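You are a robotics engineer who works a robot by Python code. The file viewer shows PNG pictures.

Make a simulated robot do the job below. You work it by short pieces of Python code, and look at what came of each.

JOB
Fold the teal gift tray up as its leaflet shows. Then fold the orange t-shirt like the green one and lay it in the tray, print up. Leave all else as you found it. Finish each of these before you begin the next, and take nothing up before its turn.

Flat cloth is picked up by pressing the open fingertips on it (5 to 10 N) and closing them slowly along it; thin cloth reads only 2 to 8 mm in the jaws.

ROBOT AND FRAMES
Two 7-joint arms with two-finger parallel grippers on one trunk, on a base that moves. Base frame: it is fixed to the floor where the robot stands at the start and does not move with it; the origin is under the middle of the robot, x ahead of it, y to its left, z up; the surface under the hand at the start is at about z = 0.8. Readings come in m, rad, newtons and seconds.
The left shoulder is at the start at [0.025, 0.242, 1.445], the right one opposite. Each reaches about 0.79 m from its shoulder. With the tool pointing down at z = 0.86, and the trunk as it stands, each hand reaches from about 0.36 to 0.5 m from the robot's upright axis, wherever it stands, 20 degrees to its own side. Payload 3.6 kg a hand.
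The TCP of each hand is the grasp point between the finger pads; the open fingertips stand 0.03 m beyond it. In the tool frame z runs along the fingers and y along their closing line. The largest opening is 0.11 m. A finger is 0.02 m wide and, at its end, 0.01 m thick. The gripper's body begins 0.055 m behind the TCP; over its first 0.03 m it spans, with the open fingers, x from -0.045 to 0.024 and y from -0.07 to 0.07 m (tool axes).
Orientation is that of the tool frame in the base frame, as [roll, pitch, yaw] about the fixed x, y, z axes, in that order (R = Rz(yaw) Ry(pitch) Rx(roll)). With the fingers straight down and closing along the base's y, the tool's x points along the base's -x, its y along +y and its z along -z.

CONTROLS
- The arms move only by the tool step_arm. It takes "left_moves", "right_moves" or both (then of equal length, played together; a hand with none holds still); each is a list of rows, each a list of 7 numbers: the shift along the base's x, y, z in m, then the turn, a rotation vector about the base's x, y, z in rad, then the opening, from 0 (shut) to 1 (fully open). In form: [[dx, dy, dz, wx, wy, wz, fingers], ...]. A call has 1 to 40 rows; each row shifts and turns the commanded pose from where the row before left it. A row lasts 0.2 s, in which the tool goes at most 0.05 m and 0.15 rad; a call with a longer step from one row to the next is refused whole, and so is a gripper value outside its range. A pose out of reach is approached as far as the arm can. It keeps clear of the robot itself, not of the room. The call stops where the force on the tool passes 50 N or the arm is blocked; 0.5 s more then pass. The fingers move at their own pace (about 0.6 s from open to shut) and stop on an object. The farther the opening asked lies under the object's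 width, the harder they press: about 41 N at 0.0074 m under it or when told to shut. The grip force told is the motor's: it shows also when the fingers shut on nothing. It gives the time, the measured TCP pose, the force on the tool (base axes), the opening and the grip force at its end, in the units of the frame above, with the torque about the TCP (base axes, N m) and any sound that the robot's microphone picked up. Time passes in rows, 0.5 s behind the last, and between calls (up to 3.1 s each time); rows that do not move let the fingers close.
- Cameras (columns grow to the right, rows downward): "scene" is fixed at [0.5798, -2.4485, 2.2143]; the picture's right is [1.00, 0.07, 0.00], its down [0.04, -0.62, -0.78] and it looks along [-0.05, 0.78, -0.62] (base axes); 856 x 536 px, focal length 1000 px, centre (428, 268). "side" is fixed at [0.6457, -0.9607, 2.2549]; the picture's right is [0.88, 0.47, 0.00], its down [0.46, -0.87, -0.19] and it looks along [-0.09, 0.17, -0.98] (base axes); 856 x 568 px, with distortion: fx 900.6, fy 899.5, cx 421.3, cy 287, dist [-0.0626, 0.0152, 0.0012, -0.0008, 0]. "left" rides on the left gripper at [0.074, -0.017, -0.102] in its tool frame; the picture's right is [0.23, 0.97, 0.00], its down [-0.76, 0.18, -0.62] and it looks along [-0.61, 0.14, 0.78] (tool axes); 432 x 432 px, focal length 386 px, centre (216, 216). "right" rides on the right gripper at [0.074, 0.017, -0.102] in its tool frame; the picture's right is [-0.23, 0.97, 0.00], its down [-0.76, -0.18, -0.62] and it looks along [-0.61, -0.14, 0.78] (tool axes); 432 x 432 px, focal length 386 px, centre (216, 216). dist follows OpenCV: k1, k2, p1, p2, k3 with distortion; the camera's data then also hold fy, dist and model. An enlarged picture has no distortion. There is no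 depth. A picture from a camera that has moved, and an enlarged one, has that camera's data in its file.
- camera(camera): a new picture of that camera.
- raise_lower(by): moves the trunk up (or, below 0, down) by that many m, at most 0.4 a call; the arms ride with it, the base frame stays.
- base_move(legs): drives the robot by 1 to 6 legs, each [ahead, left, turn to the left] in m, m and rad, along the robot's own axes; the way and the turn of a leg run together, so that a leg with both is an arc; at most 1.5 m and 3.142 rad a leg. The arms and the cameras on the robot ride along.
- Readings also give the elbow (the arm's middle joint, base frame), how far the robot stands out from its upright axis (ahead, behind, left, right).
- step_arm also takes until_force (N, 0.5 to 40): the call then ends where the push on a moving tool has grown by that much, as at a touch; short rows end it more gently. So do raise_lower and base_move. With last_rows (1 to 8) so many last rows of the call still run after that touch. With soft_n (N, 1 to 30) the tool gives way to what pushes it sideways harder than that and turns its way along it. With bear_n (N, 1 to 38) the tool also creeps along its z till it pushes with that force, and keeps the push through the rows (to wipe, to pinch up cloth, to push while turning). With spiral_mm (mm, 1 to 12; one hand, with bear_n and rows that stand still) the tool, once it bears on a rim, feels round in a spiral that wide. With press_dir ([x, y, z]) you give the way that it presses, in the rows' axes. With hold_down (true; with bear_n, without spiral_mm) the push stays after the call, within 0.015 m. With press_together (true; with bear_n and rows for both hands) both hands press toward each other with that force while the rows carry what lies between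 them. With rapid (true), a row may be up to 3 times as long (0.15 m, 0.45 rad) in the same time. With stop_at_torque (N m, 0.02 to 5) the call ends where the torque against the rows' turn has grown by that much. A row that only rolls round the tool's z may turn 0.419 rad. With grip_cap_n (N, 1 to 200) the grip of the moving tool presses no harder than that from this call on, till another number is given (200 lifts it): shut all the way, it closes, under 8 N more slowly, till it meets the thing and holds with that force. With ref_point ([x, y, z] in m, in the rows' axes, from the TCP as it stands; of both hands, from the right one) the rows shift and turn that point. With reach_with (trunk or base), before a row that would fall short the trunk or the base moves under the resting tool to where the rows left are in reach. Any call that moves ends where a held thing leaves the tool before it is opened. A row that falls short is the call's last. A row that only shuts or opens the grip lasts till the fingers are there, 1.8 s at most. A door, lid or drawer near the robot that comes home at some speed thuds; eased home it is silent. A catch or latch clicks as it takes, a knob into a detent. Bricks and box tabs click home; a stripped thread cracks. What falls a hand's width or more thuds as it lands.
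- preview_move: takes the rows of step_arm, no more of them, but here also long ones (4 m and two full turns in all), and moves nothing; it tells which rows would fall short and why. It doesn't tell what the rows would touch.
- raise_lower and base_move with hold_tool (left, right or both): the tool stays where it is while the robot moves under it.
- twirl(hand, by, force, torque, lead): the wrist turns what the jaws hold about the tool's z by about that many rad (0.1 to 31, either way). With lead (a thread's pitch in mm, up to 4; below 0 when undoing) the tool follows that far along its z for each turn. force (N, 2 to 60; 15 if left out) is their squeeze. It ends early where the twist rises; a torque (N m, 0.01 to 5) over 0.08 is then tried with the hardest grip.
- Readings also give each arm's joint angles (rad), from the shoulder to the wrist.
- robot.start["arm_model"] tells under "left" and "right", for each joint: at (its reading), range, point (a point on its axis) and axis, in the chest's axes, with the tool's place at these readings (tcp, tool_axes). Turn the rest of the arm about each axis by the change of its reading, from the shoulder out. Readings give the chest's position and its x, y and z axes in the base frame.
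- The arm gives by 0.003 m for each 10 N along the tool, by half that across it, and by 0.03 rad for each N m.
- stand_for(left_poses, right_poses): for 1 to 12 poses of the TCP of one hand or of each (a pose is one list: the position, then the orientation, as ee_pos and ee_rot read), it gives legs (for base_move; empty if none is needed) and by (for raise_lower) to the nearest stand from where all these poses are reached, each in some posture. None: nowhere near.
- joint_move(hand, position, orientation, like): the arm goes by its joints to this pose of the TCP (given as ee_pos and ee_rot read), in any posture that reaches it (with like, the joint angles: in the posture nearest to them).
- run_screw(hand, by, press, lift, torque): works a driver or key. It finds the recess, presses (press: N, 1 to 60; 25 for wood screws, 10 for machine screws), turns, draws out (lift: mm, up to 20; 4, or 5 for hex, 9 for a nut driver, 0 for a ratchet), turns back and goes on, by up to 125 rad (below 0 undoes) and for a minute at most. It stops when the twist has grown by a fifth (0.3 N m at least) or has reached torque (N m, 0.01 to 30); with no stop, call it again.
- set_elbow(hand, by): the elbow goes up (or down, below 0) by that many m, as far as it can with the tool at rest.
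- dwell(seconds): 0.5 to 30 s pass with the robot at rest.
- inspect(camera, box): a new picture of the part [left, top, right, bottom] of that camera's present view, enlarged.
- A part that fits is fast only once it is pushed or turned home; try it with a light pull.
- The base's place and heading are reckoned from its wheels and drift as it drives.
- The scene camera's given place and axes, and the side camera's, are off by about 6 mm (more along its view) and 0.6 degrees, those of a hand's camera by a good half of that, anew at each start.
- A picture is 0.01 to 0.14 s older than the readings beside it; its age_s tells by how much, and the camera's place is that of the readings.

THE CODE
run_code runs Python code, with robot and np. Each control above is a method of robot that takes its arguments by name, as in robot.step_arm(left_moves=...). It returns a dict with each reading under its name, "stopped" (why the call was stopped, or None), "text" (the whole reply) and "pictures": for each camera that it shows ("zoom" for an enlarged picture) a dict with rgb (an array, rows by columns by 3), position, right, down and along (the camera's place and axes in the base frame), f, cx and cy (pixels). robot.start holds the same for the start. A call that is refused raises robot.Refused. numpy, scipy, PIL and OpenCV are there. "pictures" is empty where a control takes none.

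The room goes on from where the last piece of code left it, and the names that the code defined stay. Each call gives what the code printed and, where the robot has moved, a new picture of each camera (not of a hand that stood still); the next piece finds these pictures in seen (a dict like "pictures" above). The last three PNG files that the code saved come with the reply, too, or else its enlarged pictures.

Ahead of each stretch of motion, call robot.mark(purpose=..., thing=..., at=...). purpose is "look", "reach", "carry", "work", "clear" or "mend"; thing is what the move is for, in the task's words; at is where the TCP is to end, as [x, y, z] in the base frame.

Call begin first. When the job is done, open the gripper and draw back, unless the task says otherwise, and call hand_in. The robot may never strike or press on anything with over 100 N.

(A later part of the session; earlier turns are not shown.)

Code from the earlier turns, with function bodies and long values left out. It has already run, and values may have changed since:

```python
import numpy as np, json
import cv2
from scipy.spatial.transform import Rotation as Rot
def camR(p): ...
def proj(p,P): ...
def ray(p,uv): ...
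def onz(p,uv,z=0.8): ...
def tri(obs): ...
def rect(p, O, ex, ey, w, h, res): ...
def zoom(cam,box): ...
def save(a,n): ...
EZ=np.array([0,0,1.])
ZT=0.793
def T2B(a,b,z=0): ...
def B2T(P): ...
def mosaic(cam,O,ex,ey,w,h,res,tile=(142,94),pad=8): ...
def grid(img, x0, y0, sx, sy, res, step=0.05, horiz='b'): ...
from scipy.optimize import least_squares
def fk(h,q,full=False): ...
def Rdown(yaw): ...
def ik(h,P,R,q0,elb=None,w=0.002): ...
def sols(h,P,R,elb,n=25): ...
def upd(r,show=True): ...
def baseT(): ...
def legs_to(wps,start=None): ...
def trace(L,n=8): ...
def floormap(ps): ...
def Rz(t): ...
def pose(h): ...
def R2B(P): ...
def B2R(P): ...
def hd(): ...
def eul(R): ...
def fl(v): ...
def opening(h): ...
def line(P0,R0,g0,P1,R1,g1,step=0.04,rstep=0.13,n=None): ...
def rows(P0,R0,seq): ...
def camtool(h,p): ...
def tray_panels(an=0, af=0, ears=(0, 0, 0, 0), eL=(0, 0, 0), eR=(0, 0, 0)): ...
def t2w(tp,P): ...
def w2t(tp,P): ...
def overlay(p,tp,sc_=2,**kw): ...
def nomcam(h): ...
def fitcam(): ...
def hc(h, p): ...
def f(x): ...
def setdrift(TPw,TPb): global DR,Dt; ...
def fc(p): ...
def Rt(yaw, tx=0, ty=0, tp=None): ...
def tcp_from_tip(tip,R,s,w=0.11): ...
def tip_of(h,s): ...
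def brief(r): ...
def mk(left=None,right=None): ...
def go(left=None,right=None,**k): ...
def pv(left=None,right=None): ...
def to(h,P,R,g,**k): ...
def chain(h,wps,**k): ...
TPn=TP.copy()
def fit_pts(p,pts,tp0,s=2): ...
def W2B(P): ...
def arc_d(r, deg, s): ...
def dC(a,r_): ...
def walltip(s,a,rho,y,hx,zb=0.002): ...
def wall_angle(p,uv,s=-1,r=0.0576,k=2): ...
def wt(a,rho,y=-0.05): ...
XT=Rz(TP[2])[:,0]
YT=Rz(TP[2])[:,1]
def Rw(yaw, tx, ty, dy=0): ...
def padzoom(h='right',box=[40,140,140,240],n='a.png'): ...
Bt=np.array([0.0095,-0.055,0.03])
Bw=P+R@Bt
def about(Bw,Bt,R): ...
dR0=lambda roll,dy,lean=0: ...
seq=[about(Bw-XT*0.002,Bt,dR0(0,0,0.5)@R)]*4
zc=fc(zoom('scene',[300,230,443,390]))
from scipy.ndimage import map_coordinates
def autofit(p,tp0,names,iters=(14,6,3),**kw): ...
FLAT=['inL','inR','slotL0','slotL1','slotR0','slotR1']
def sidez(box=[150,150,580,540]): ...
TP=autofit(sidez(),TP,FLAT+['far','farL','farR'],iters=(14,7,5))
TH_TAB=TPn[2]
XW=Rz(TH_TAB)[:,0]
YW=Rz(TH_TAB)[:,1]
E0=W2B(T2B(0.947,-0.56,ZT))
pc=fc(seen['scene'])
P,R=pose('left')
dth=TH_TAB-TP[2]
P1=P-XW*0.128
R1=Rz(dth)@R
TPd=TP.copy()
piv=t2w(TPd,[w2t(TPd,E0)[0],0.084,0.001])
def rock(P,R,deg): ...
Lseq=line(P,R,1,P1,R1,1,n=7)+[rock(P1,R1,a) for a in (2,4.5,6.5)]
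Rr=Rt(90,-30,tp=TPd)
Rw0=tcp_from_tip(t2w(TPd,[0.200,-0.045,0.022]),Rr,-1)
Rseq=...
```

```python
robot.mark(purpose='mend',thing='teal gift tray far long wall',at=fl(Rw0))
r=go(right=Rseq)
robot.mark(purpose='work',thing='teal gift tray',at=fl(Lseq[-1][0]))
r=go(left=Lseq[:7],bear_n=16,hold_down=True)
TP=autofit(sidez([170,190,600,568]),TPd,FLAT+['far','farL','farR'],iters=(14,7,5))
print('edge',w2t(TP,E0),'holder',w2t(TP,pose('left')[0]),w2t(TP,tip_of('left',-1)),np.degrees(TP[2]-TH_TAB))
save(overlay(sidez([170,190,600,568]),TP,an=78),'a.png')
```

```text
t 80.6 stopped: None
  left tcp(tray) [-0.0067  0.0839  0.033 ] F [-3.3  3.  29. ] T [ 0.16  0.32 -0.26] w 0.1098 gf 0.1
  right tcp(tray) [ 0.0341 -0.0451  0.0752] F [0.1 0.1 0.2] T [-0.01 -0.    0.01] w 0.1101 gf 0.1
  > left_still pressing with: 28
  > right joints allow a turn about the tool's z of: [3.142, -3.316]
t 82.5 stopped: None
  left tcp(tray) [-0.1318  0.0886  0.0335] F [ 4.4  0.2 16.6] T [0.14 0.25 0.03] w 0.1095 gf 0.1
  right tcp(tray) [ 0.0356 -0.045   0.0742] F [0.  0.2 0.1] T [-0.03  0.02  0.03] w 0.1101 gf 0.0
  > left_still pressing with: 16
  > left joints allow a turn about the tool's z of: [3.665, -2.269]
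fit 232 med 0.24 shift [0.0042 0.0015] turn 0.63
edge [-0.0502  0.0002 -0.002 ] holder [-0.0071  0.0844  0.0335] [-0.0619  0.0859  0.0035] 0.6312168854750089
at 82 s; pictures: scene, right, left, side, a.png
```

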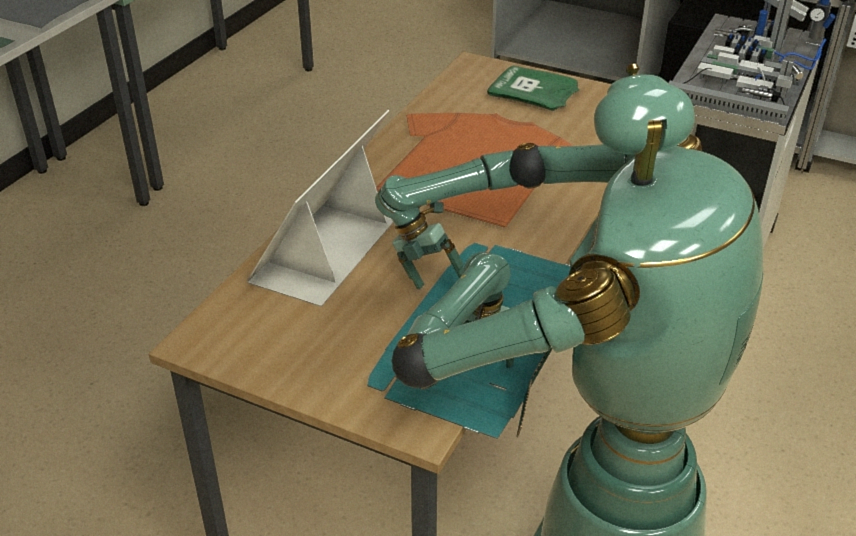

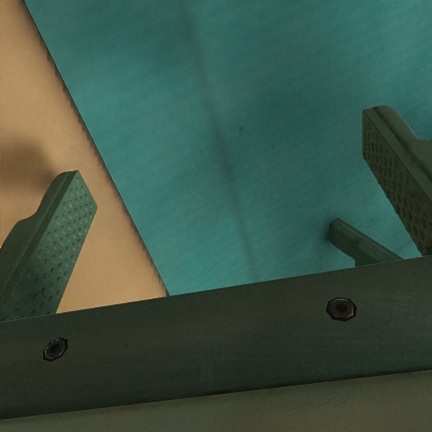

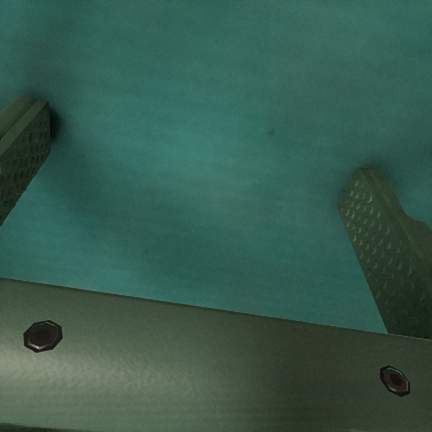

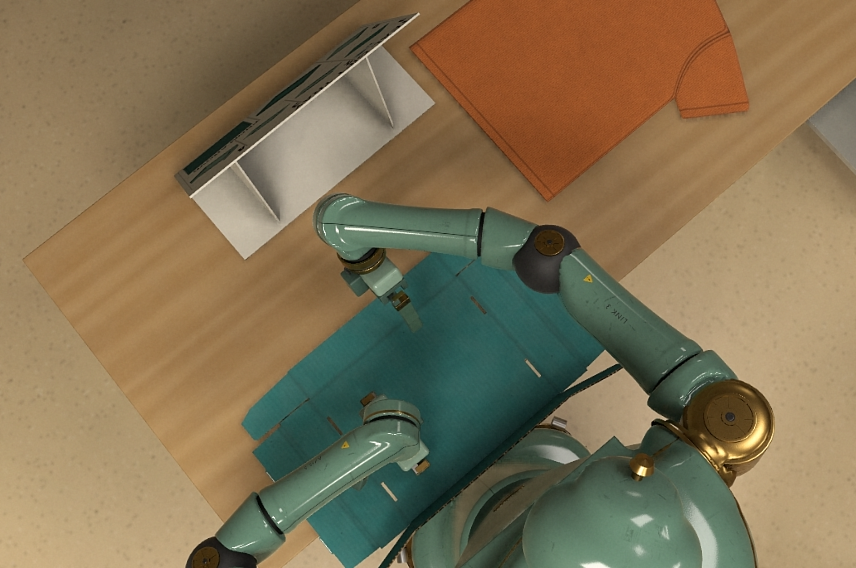

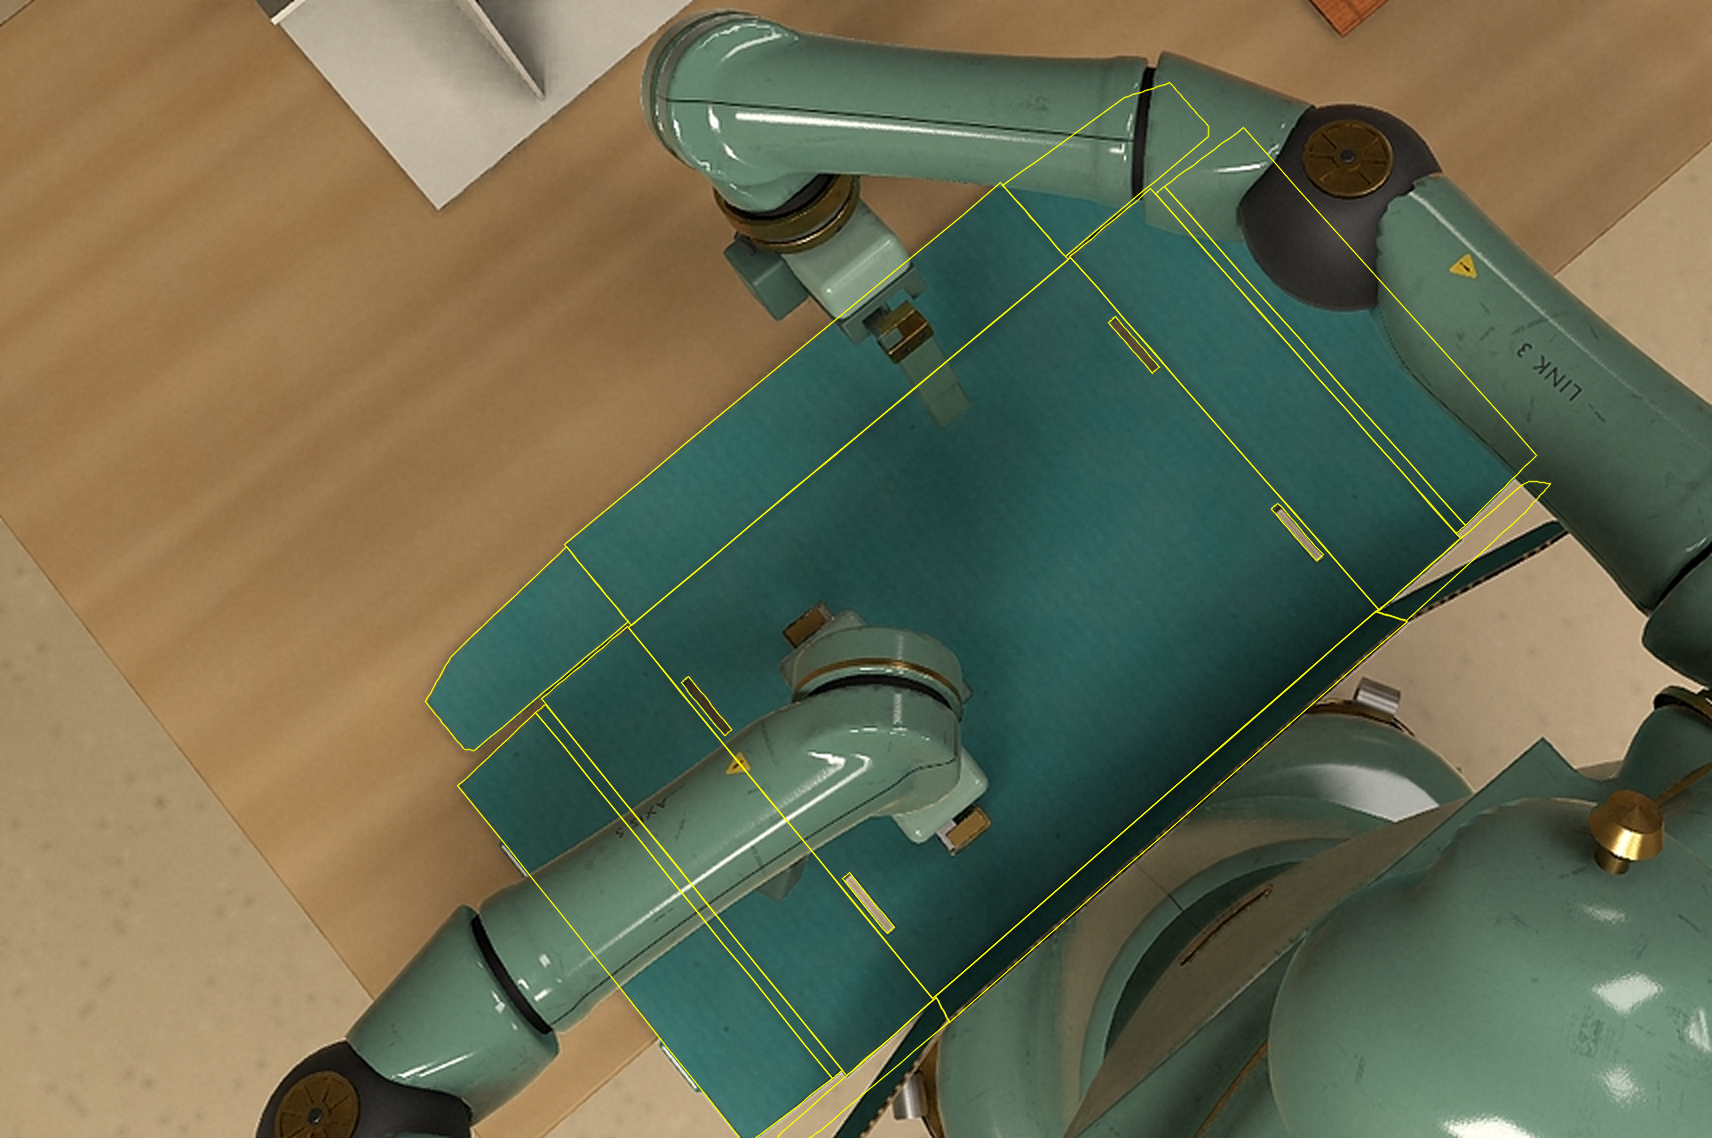

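```python
XT=Rz(TP[2])[:,0]; YT=Rz(TP[2])[:,1]
P1,R1=pose('left'); piv=t2w(TP,[-0.0495,0.084,0.0015])
r=go(left=[rock(P1,R1,a) for a in (2,4.5,7,7)],bear_n=12,hold_down=True)
pr=hc('right',robot.camera(camera='right')['pictures']['right'])
save(cv2.resize(pr['rgb'],None,fx=2,fy=2),'a.png')
zc=fc(zoom('scene',[340,230,560,440])); save(cv2.resize(zc['rgb'],None,fx=1.5,fy=1.5),'b.png')
print(w2t(TP,tip_of('left',1)),w2t(TP,tip_of('left',-1)),w2t(TP,tip_of('right',-1)))
```

```text
t 83.5 stopped: None
  left tcp(tray) [-0.0119  0.0842  0.0381] F [ 4.1 -0.1 15. ] T [ 0.11  0.58 -0.05] w 0.1095 gf 0.0
  right tcp(tray) [ 0.1618 -0.0476  0.0739] F [0.1 0.  0.5] T [-0.01 -0.    0.02] w 0.1101 gf 0.0
  > left_still pressing with: 12
  > left joints allow a turn about the tool's z of: [3.665, -2.094]
[0.0457 0.0824 0.0142] [-0.0631  0.0858  0.0023] [ 0.1942 -0.0476  0.0202]
at 84 s; pictures: scene, left, side, a.png, b.png
```

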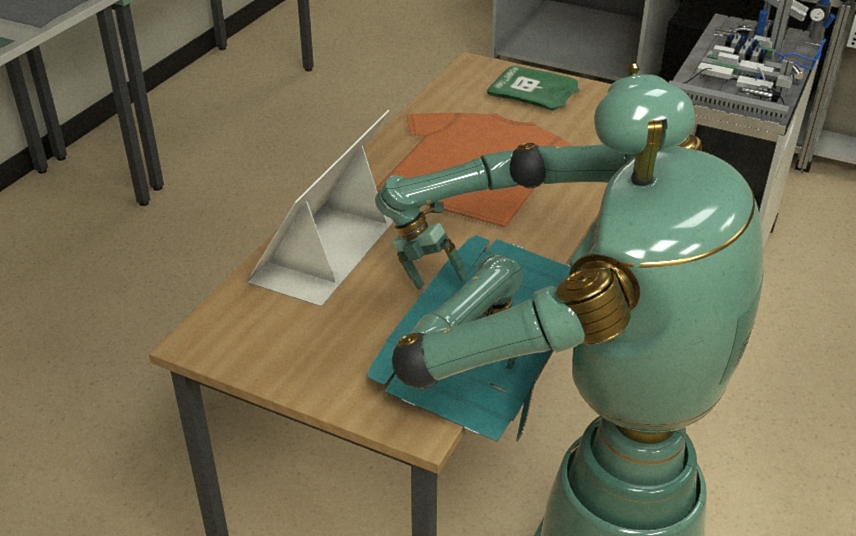

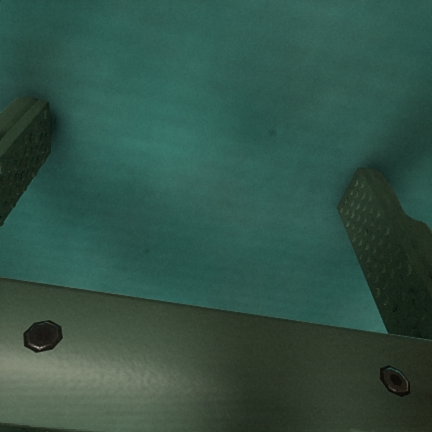

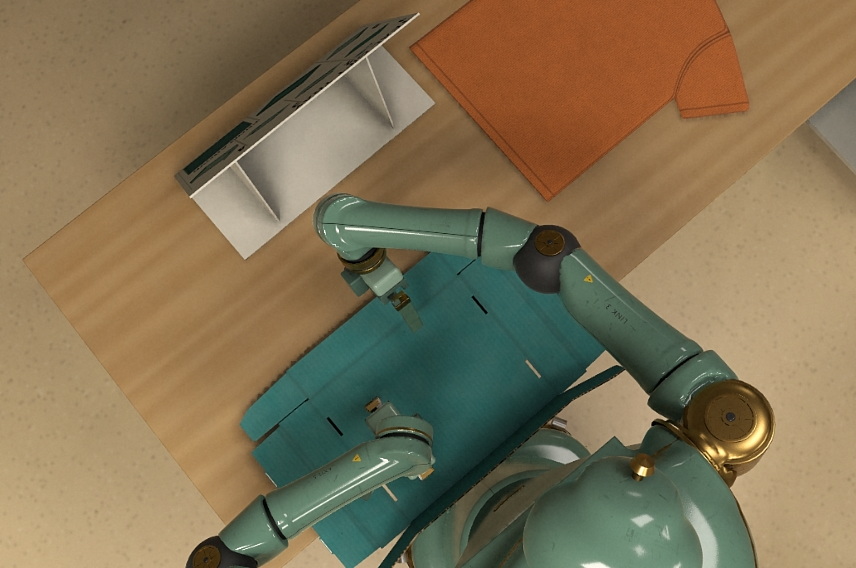

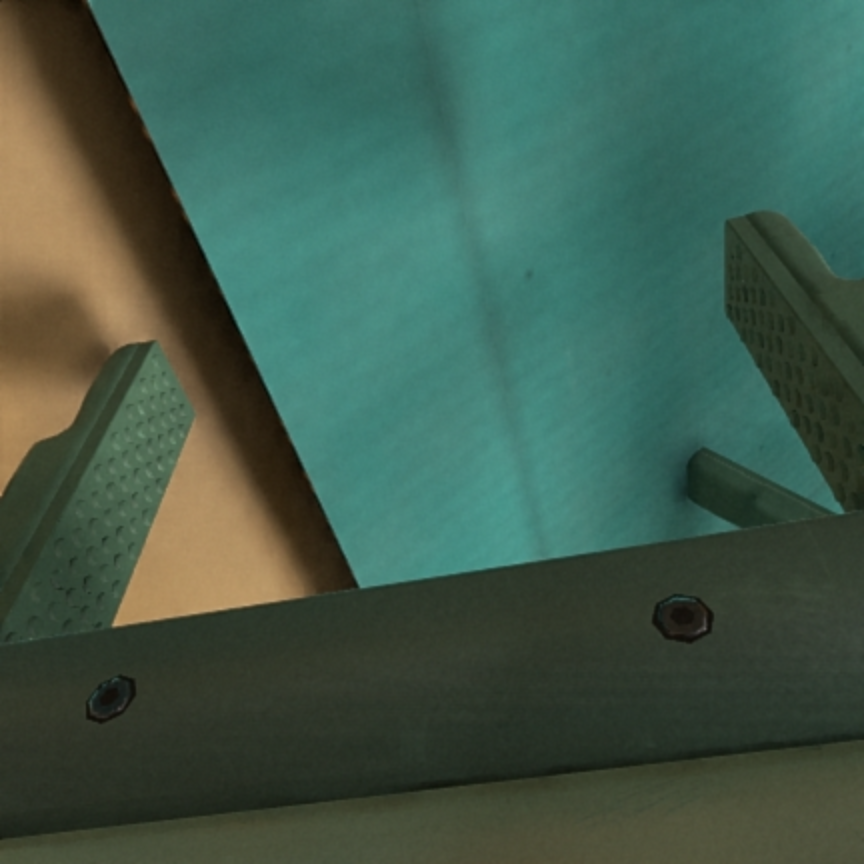

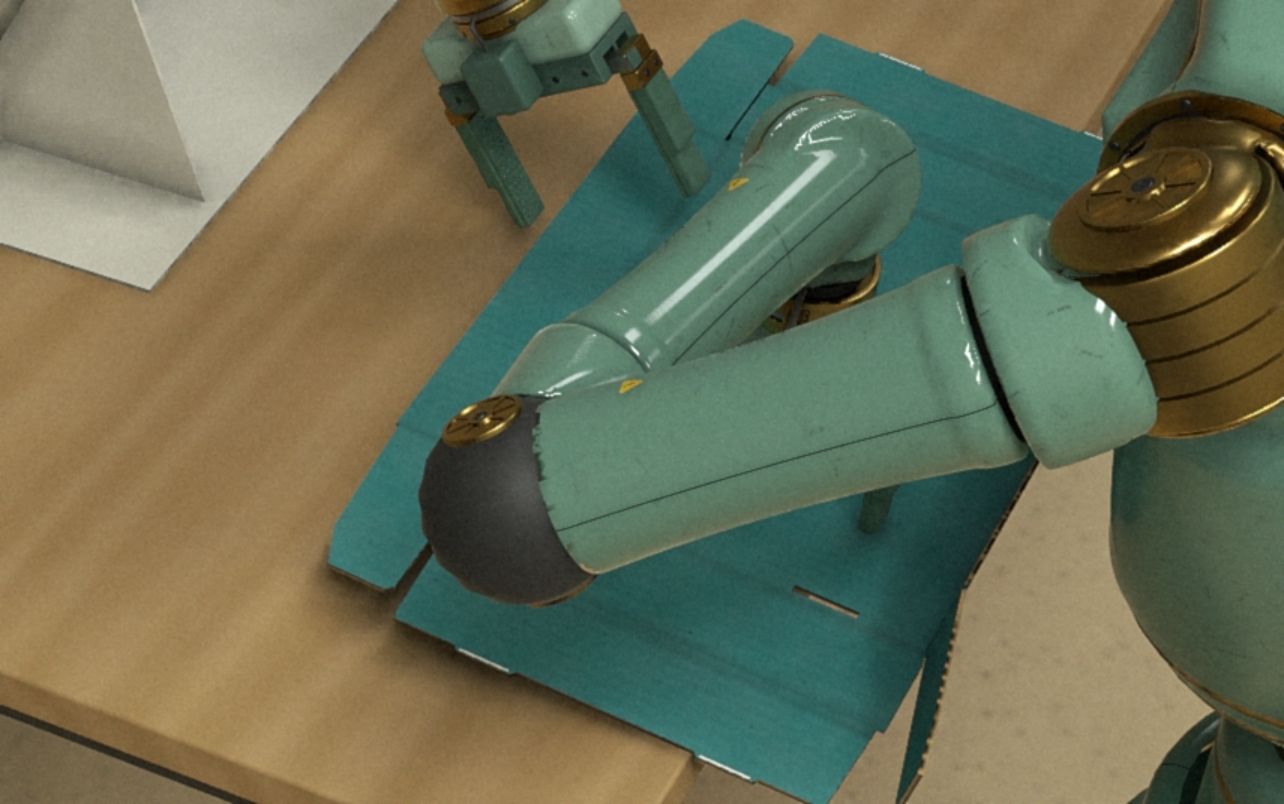

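```python
Rr=Rt(90,-30)
def ft(p): return (tcp_from_tip(t2w(TP,p),Rr,-1),Rr,1)
seq=[ft([0.186,-0.046,0.0125]),ft([0.178,-0.045,0.0112]),ft([0.1722,-0.045,0.0115])]
robot.mark(purpose='reach',thing='teal gift tray far long wall',at=fl(seq[-1][0]))
r=go(right=seq); print(w2t(TP,tip_of('right',-1)))
padzoom(box=[0,120,180,300])
```

```text
t 85.1 stopped: None
  left tcp(tray) [-0.0122  0.0842  0.0382] F [ 3.8 -0.5 12.5] T [0.13 0.5  0.01] w 0.1095 gf 0.0
  right tcp(tray) [ 0.1385 -0.0447  0.0661] F [ 0.4 -0.  -0.1] T [-0.01  0.07  0.  ] w 0.1101 gf 0.1
  > left_still pressing with: 12
  > right joints allow a turn about the tool's z of: [3.316, -3.491]
[ 0.171  -0.0447  0.0125]
at 85 s; pictures: scene, right, side, a.png
```

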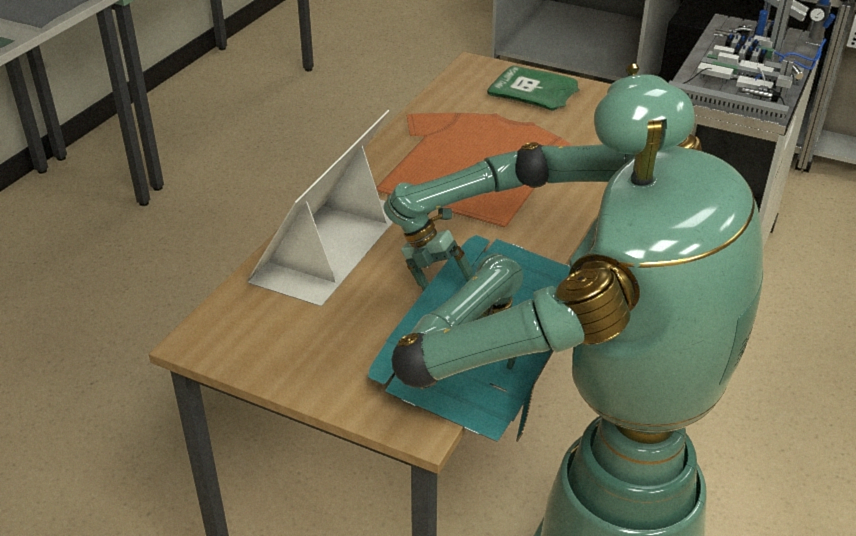

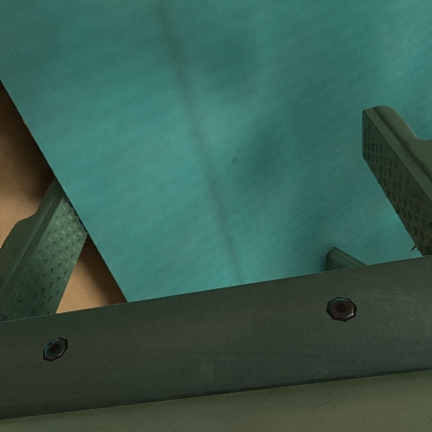

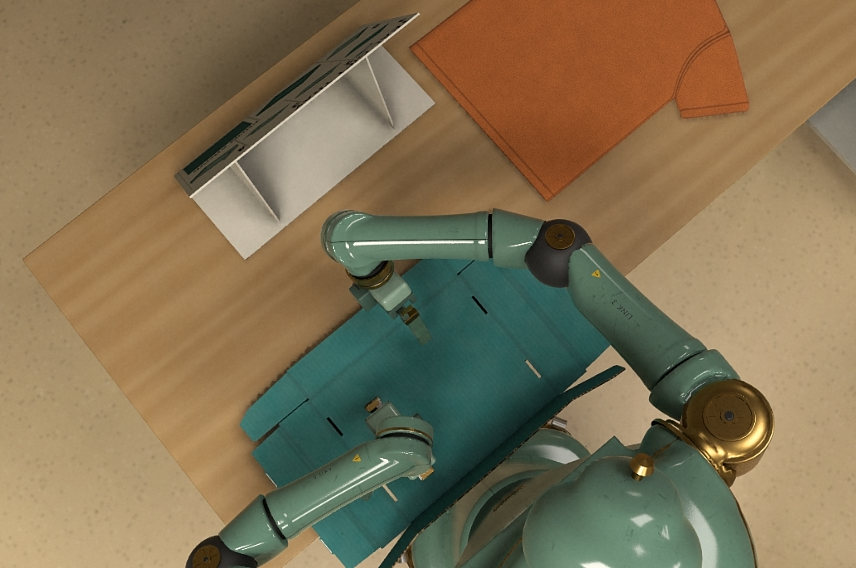

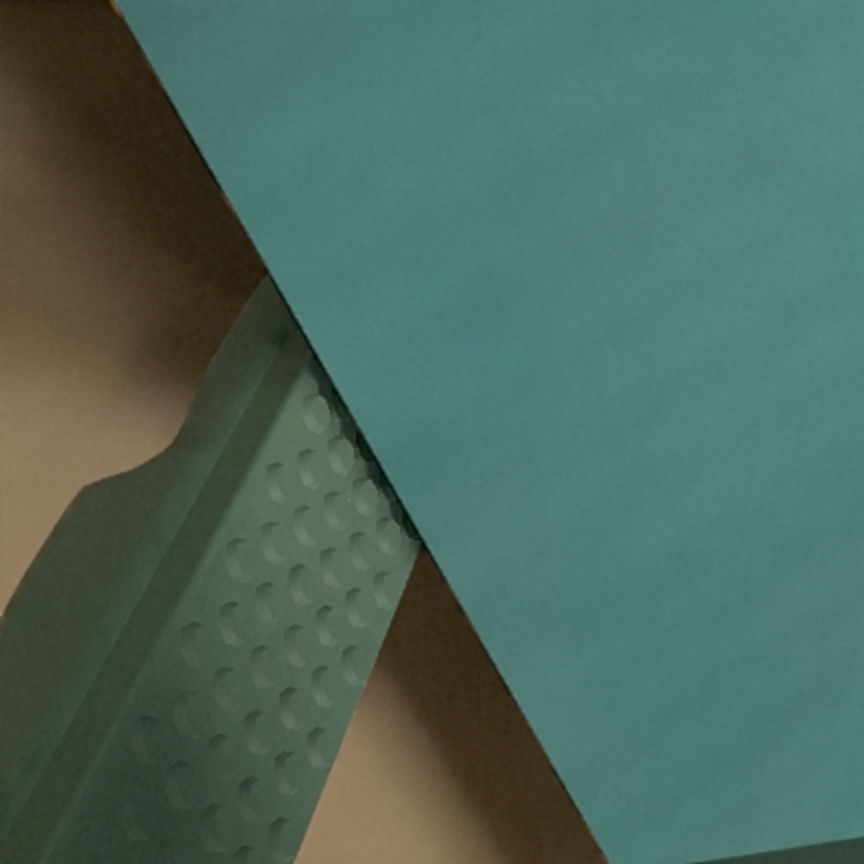

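```python
P,R=pose('left')
robot.mark(purpose='work',thing='teal gift tray far long wall',at=fl(rock(P,R,-7.3)[0]))
r=go(left=[rock(P,R,a) for a in (-1,-3,-5,-7.3,-7.3)],bear_n=28,hold_down=True)
print(w2t(TP,tip_of('left',1)),w2t(TP,tip_of('left',-1)),w2t(TP,tip_of('right',-1)))
padzoom(box=[0,120,180,300])
pr=hc('right',robot.camera(camera='right')['pictures']['right']); save(overlay(pr,TP,an=78,af=20),'b.png')
```

```text
t 86.2 stopped: None
  left tcp(tray) [-0.0095  0.0837  0.0339] F [-3.   1.5 26.9] T [ 0.19 -0.32 -0.5 ] w 0.1095 gf 0.1
  right tcp(tray) [ 0.1381 -0.0457  0.064 ] F [ 4.1 -0.8 -7. ] T [-0.06  0.14 -0.06] w 0.1101 gf 0.1
  > left_still pressing with: 28
  > left joints allow a turn about the tool's z of: [3.665, -2.269]
[0.0454 0.0814 0.0043] [-0.064   0.0859  0.0034] [ 0.1706 -0.0459  0.0103]
at 86 s; pictures: scene, left, side, a.png, b.png
```

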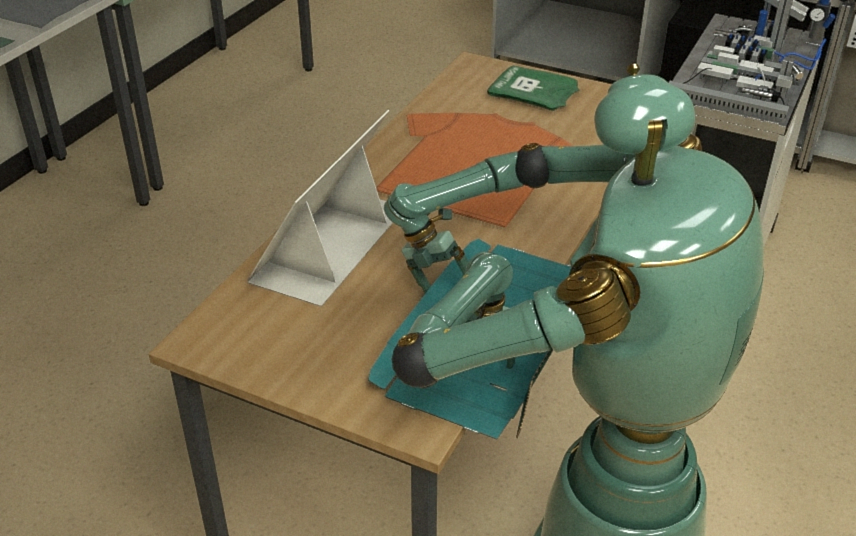

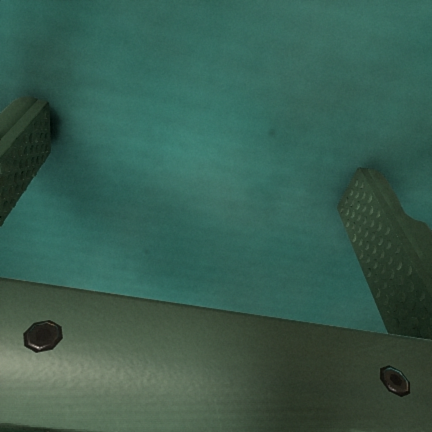

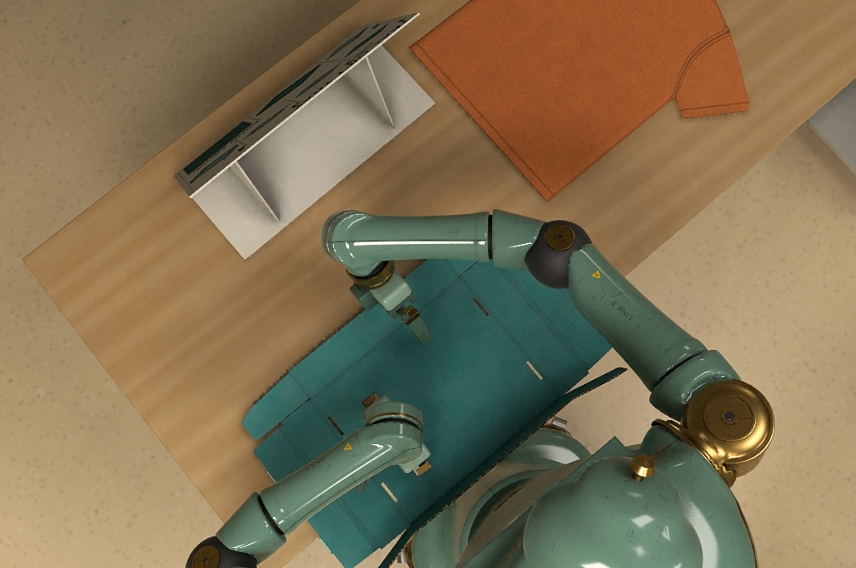

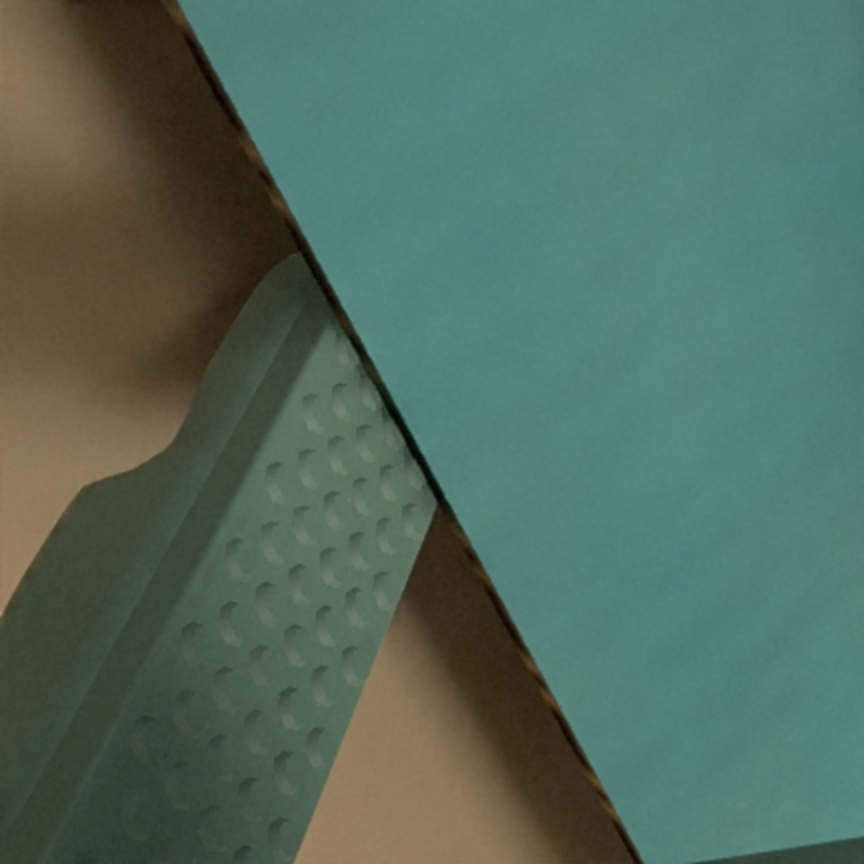

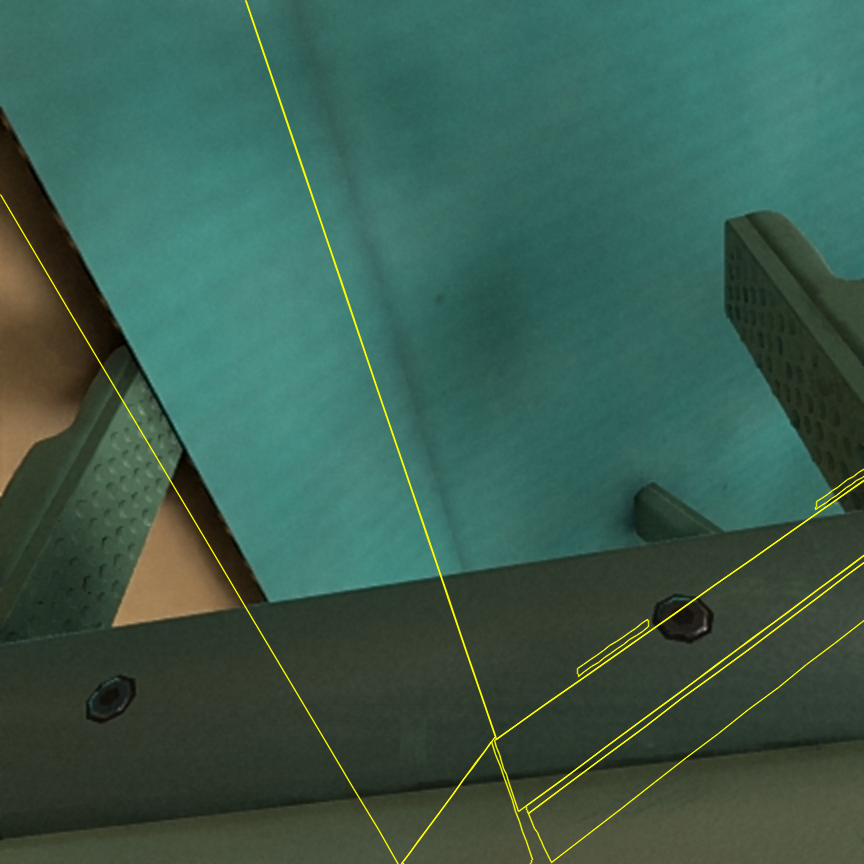

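```python
cs=[w2t(TP,onz(pr,np.array(uv)/2-0.25,TP[3]+0.0045)) for uv in ((305,30),(385,300),(462,570))]; print(np.round(cs,4))
hx=np.polyval(np.polyfit([c[1] for c in cs],[c[0] for c in cs],1),-0.046); print(hx)
tip=w2t(TP,tip_of('right',-1)); hz=0.003
# present depth on the ramp
for d in np.arange(0,0.02,0.001):
    c=tip[[0,2]]+d*np.array([0.5,0.866]); 
    if np.hypot(c[0]-hx,c[1]-hz)>=0.0576: break
print('d',d,np.degrees(np.arctan2(c[1]-hz,c[0]-hx)))
def ramp(a,d):
    t=np.radians(a); return ft([hx+0.0576*np.cos(t)+0.001*np.sin(t)-0.5*d,-0.046,hz+0.0576*np.sin(t)-0.001*np.cos(t)-0.866*d])
def face(a,rho):
    t=np.radians(a); return ft([hx+rho*np.cos(t)+0.001*np.sin(t),-0.046,hz+rho*np.sin(t)-0.001*np.cos(t)])
seq=[ramp(a,dd) for a,dd in ((23,0.009),(32,0.0095),(42,0.010),(52,0.010),(62,0.010))]+[face(a,0.0475) for a in (75,90,105,120,133)]
robot.mark(purpose='work',thing='teal gift tray far long wall',at=fl(face(148,0.0475)[0]))
r=go(right=seq); print(w2t(TP,tip_of('right',-1)))
zs=sidez([170,190,600,568]); TP=autofit(zs,TP,FLAT,iters=(14,7,5)); save(overlay(zs,TP,an=78,af=133),'a.png')
```

```text
[[ 0.1196 -0.0968  0.0045]
 [ 0.1201 -0.0378  0.0045]
 [ 0.1218  0.0579  0.0045]]
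0.1202047149779168
d 0.01 16.07943964289737
t 88.7 stopped: None
  left tcp(tray) [-0.0099  0.0833  0.0334] F [-1.6  1.  28.5] T [ 0.15  0.05 -0.48] w 0.1095 gf 0.0
  right tcp(tray) [ 0.0579 -0.0457  0.0963] F [ 4.1 -2.4  4.2] T [-0.12 -0.34 -0.09] w 0.1101 gf 0.1
  > left_still pressing with: 28
  > right joints allow a turn about the tool's z of: [3.316, -3.84]
[ 0.0912 -0.0456  0.0432]
fit 180 med 0.27 shift [-0.0043 -0.0009] turn -1.35
at 89 s; pictures: scene, right, side, a.png
```

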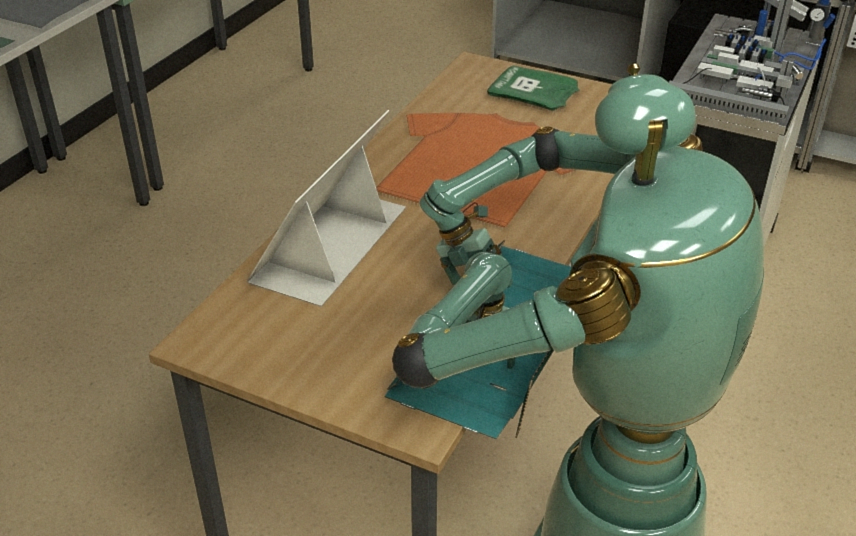

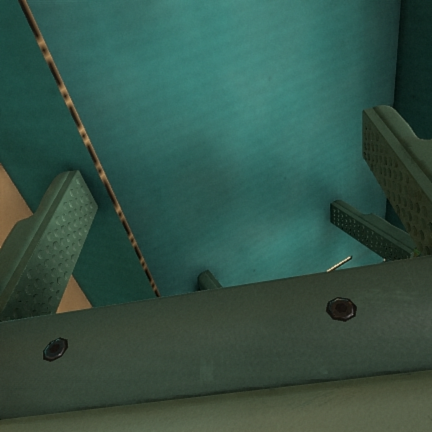

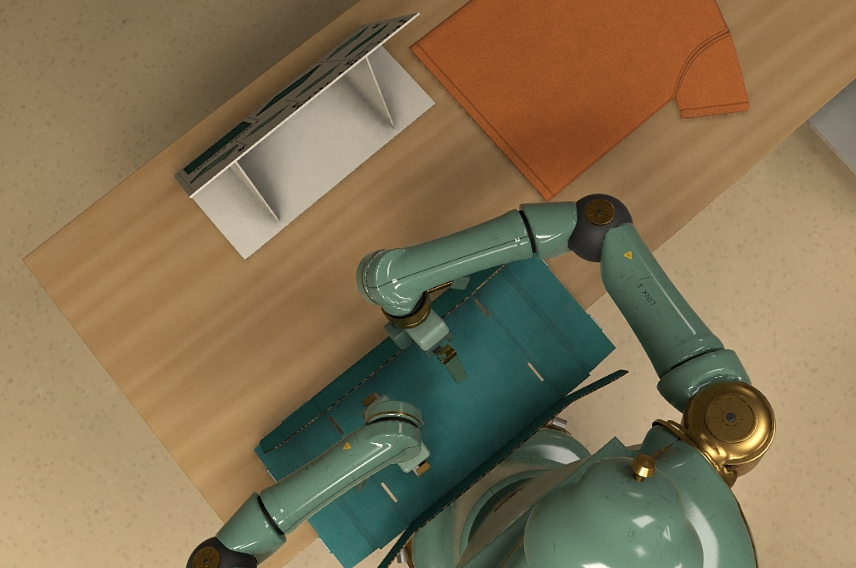

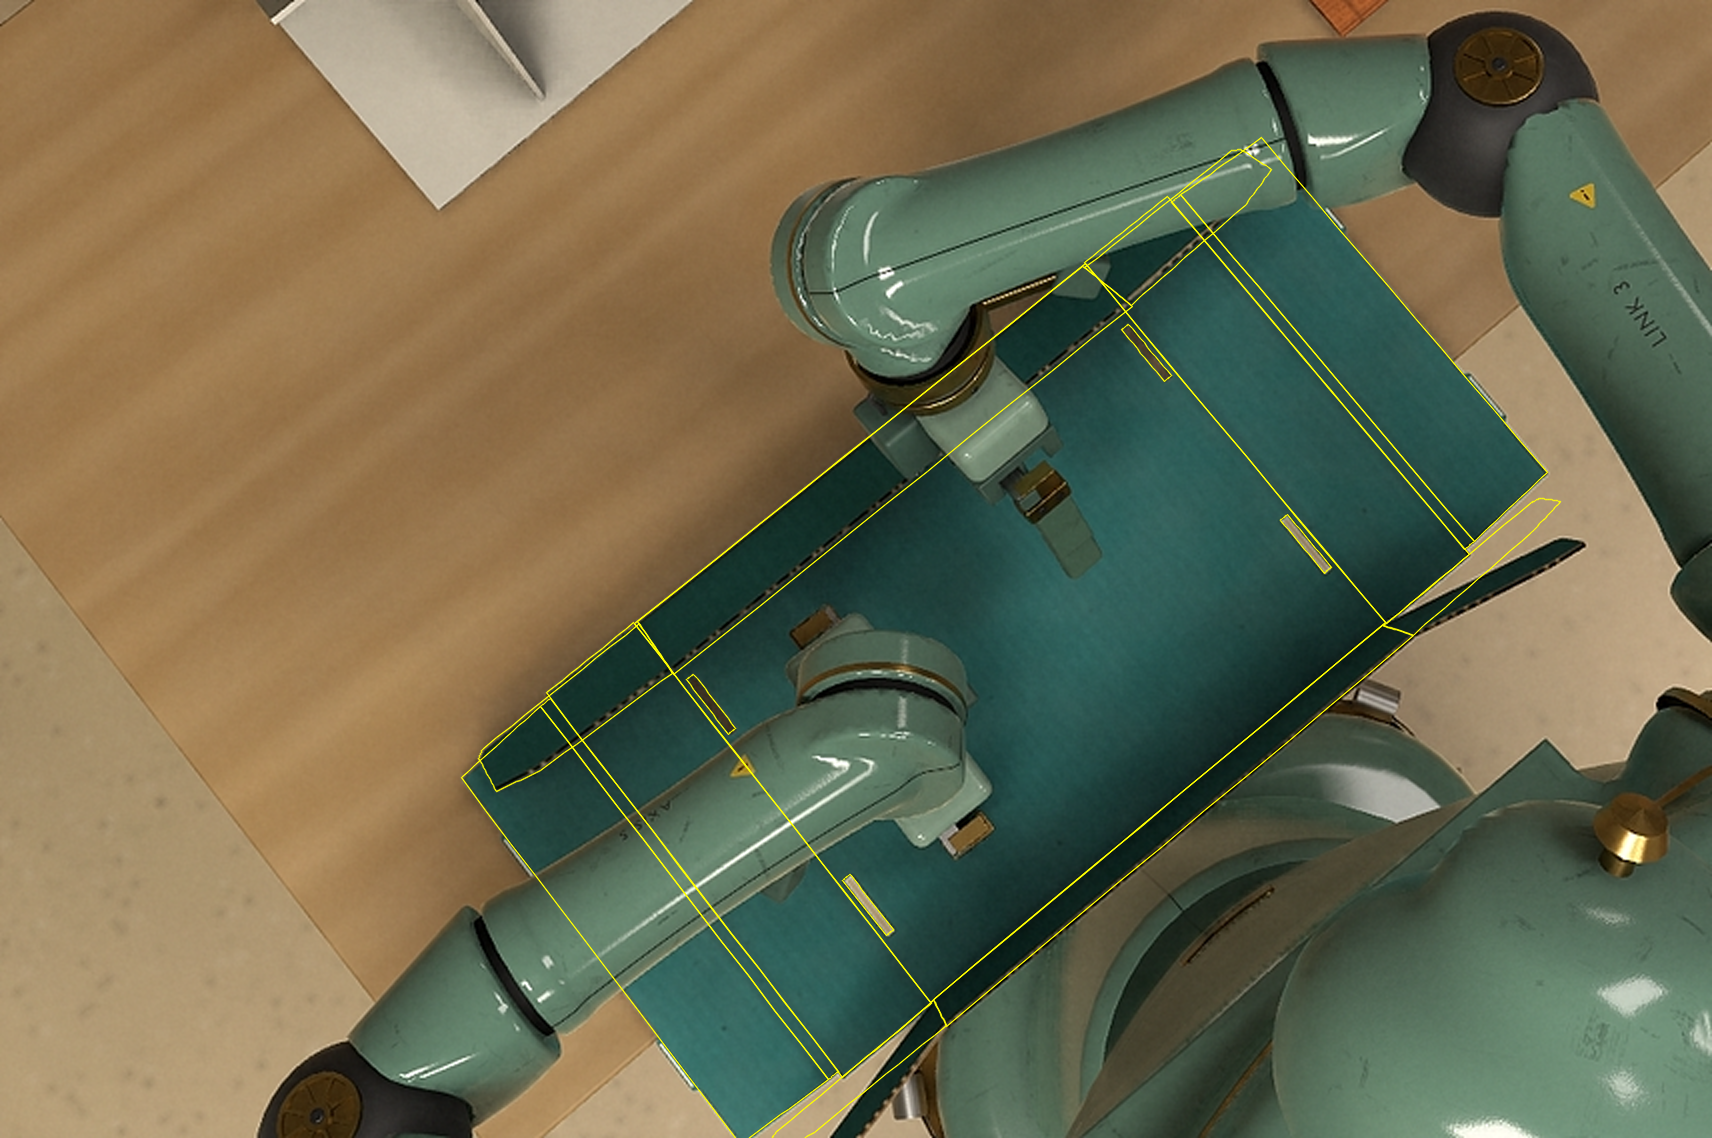

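```python
XT=Rz(TP[2])[:,0]; YT=Rz(TP[2])[:,1]
tip=w2t(TP,tip_of('right',-1)); hx=0.1258; print(tip, np.degrees(np.arctan2(tip[2]-hz,tip[0]-hx)),np.hypot(tip[2]-hz,tip[0]-hx))
Rr=pose('right')[1]
seq=[face(a,0.0490) for a in (134,139,144,148,152,155)]
r=go(right=seq,until_force=10); print(w2t(TP,tip_of('right',-1)))
zs=sidez([170,190,600,568]); save(overlay(zs,TP,an=78,af=146),'a.png')
```

```text
[ 0.0965 -0.0424  0.0432] 126.07824454724255 0.049680542310224896
t 90.2 stopped: stopped in row 4 (right hand): the force on the tool changed by as much as was asked; the commanded pose now lies on the row's line, as far along as the tool got
  left tcp(tray) [-0.0076  0.0841  0.0334] F [-1.7 -0.1 27.9] T [ 0.14  0.07 -0.5 ] w 0.1095 gf 0.1
  right tcp(tray) [ 0.0579 -0.0447  0.0919] F [4.  2.  3.3] T [ 0.1  -0.37  0.02] w 0.1101 gf 0.1
  > left_still pressing with: 28
  > right joints allow a turn about the tool's z of: [3.316, -3.84]
  > stopped in row 4 (right hand): the force on the tool changed by as much as was asked; the commanded pose now lies on the row's line, as far along as the tool got
[ 0.0917 -0.0433  0.0391]
at 90 s; pictures: scene, right, side, a.png
```

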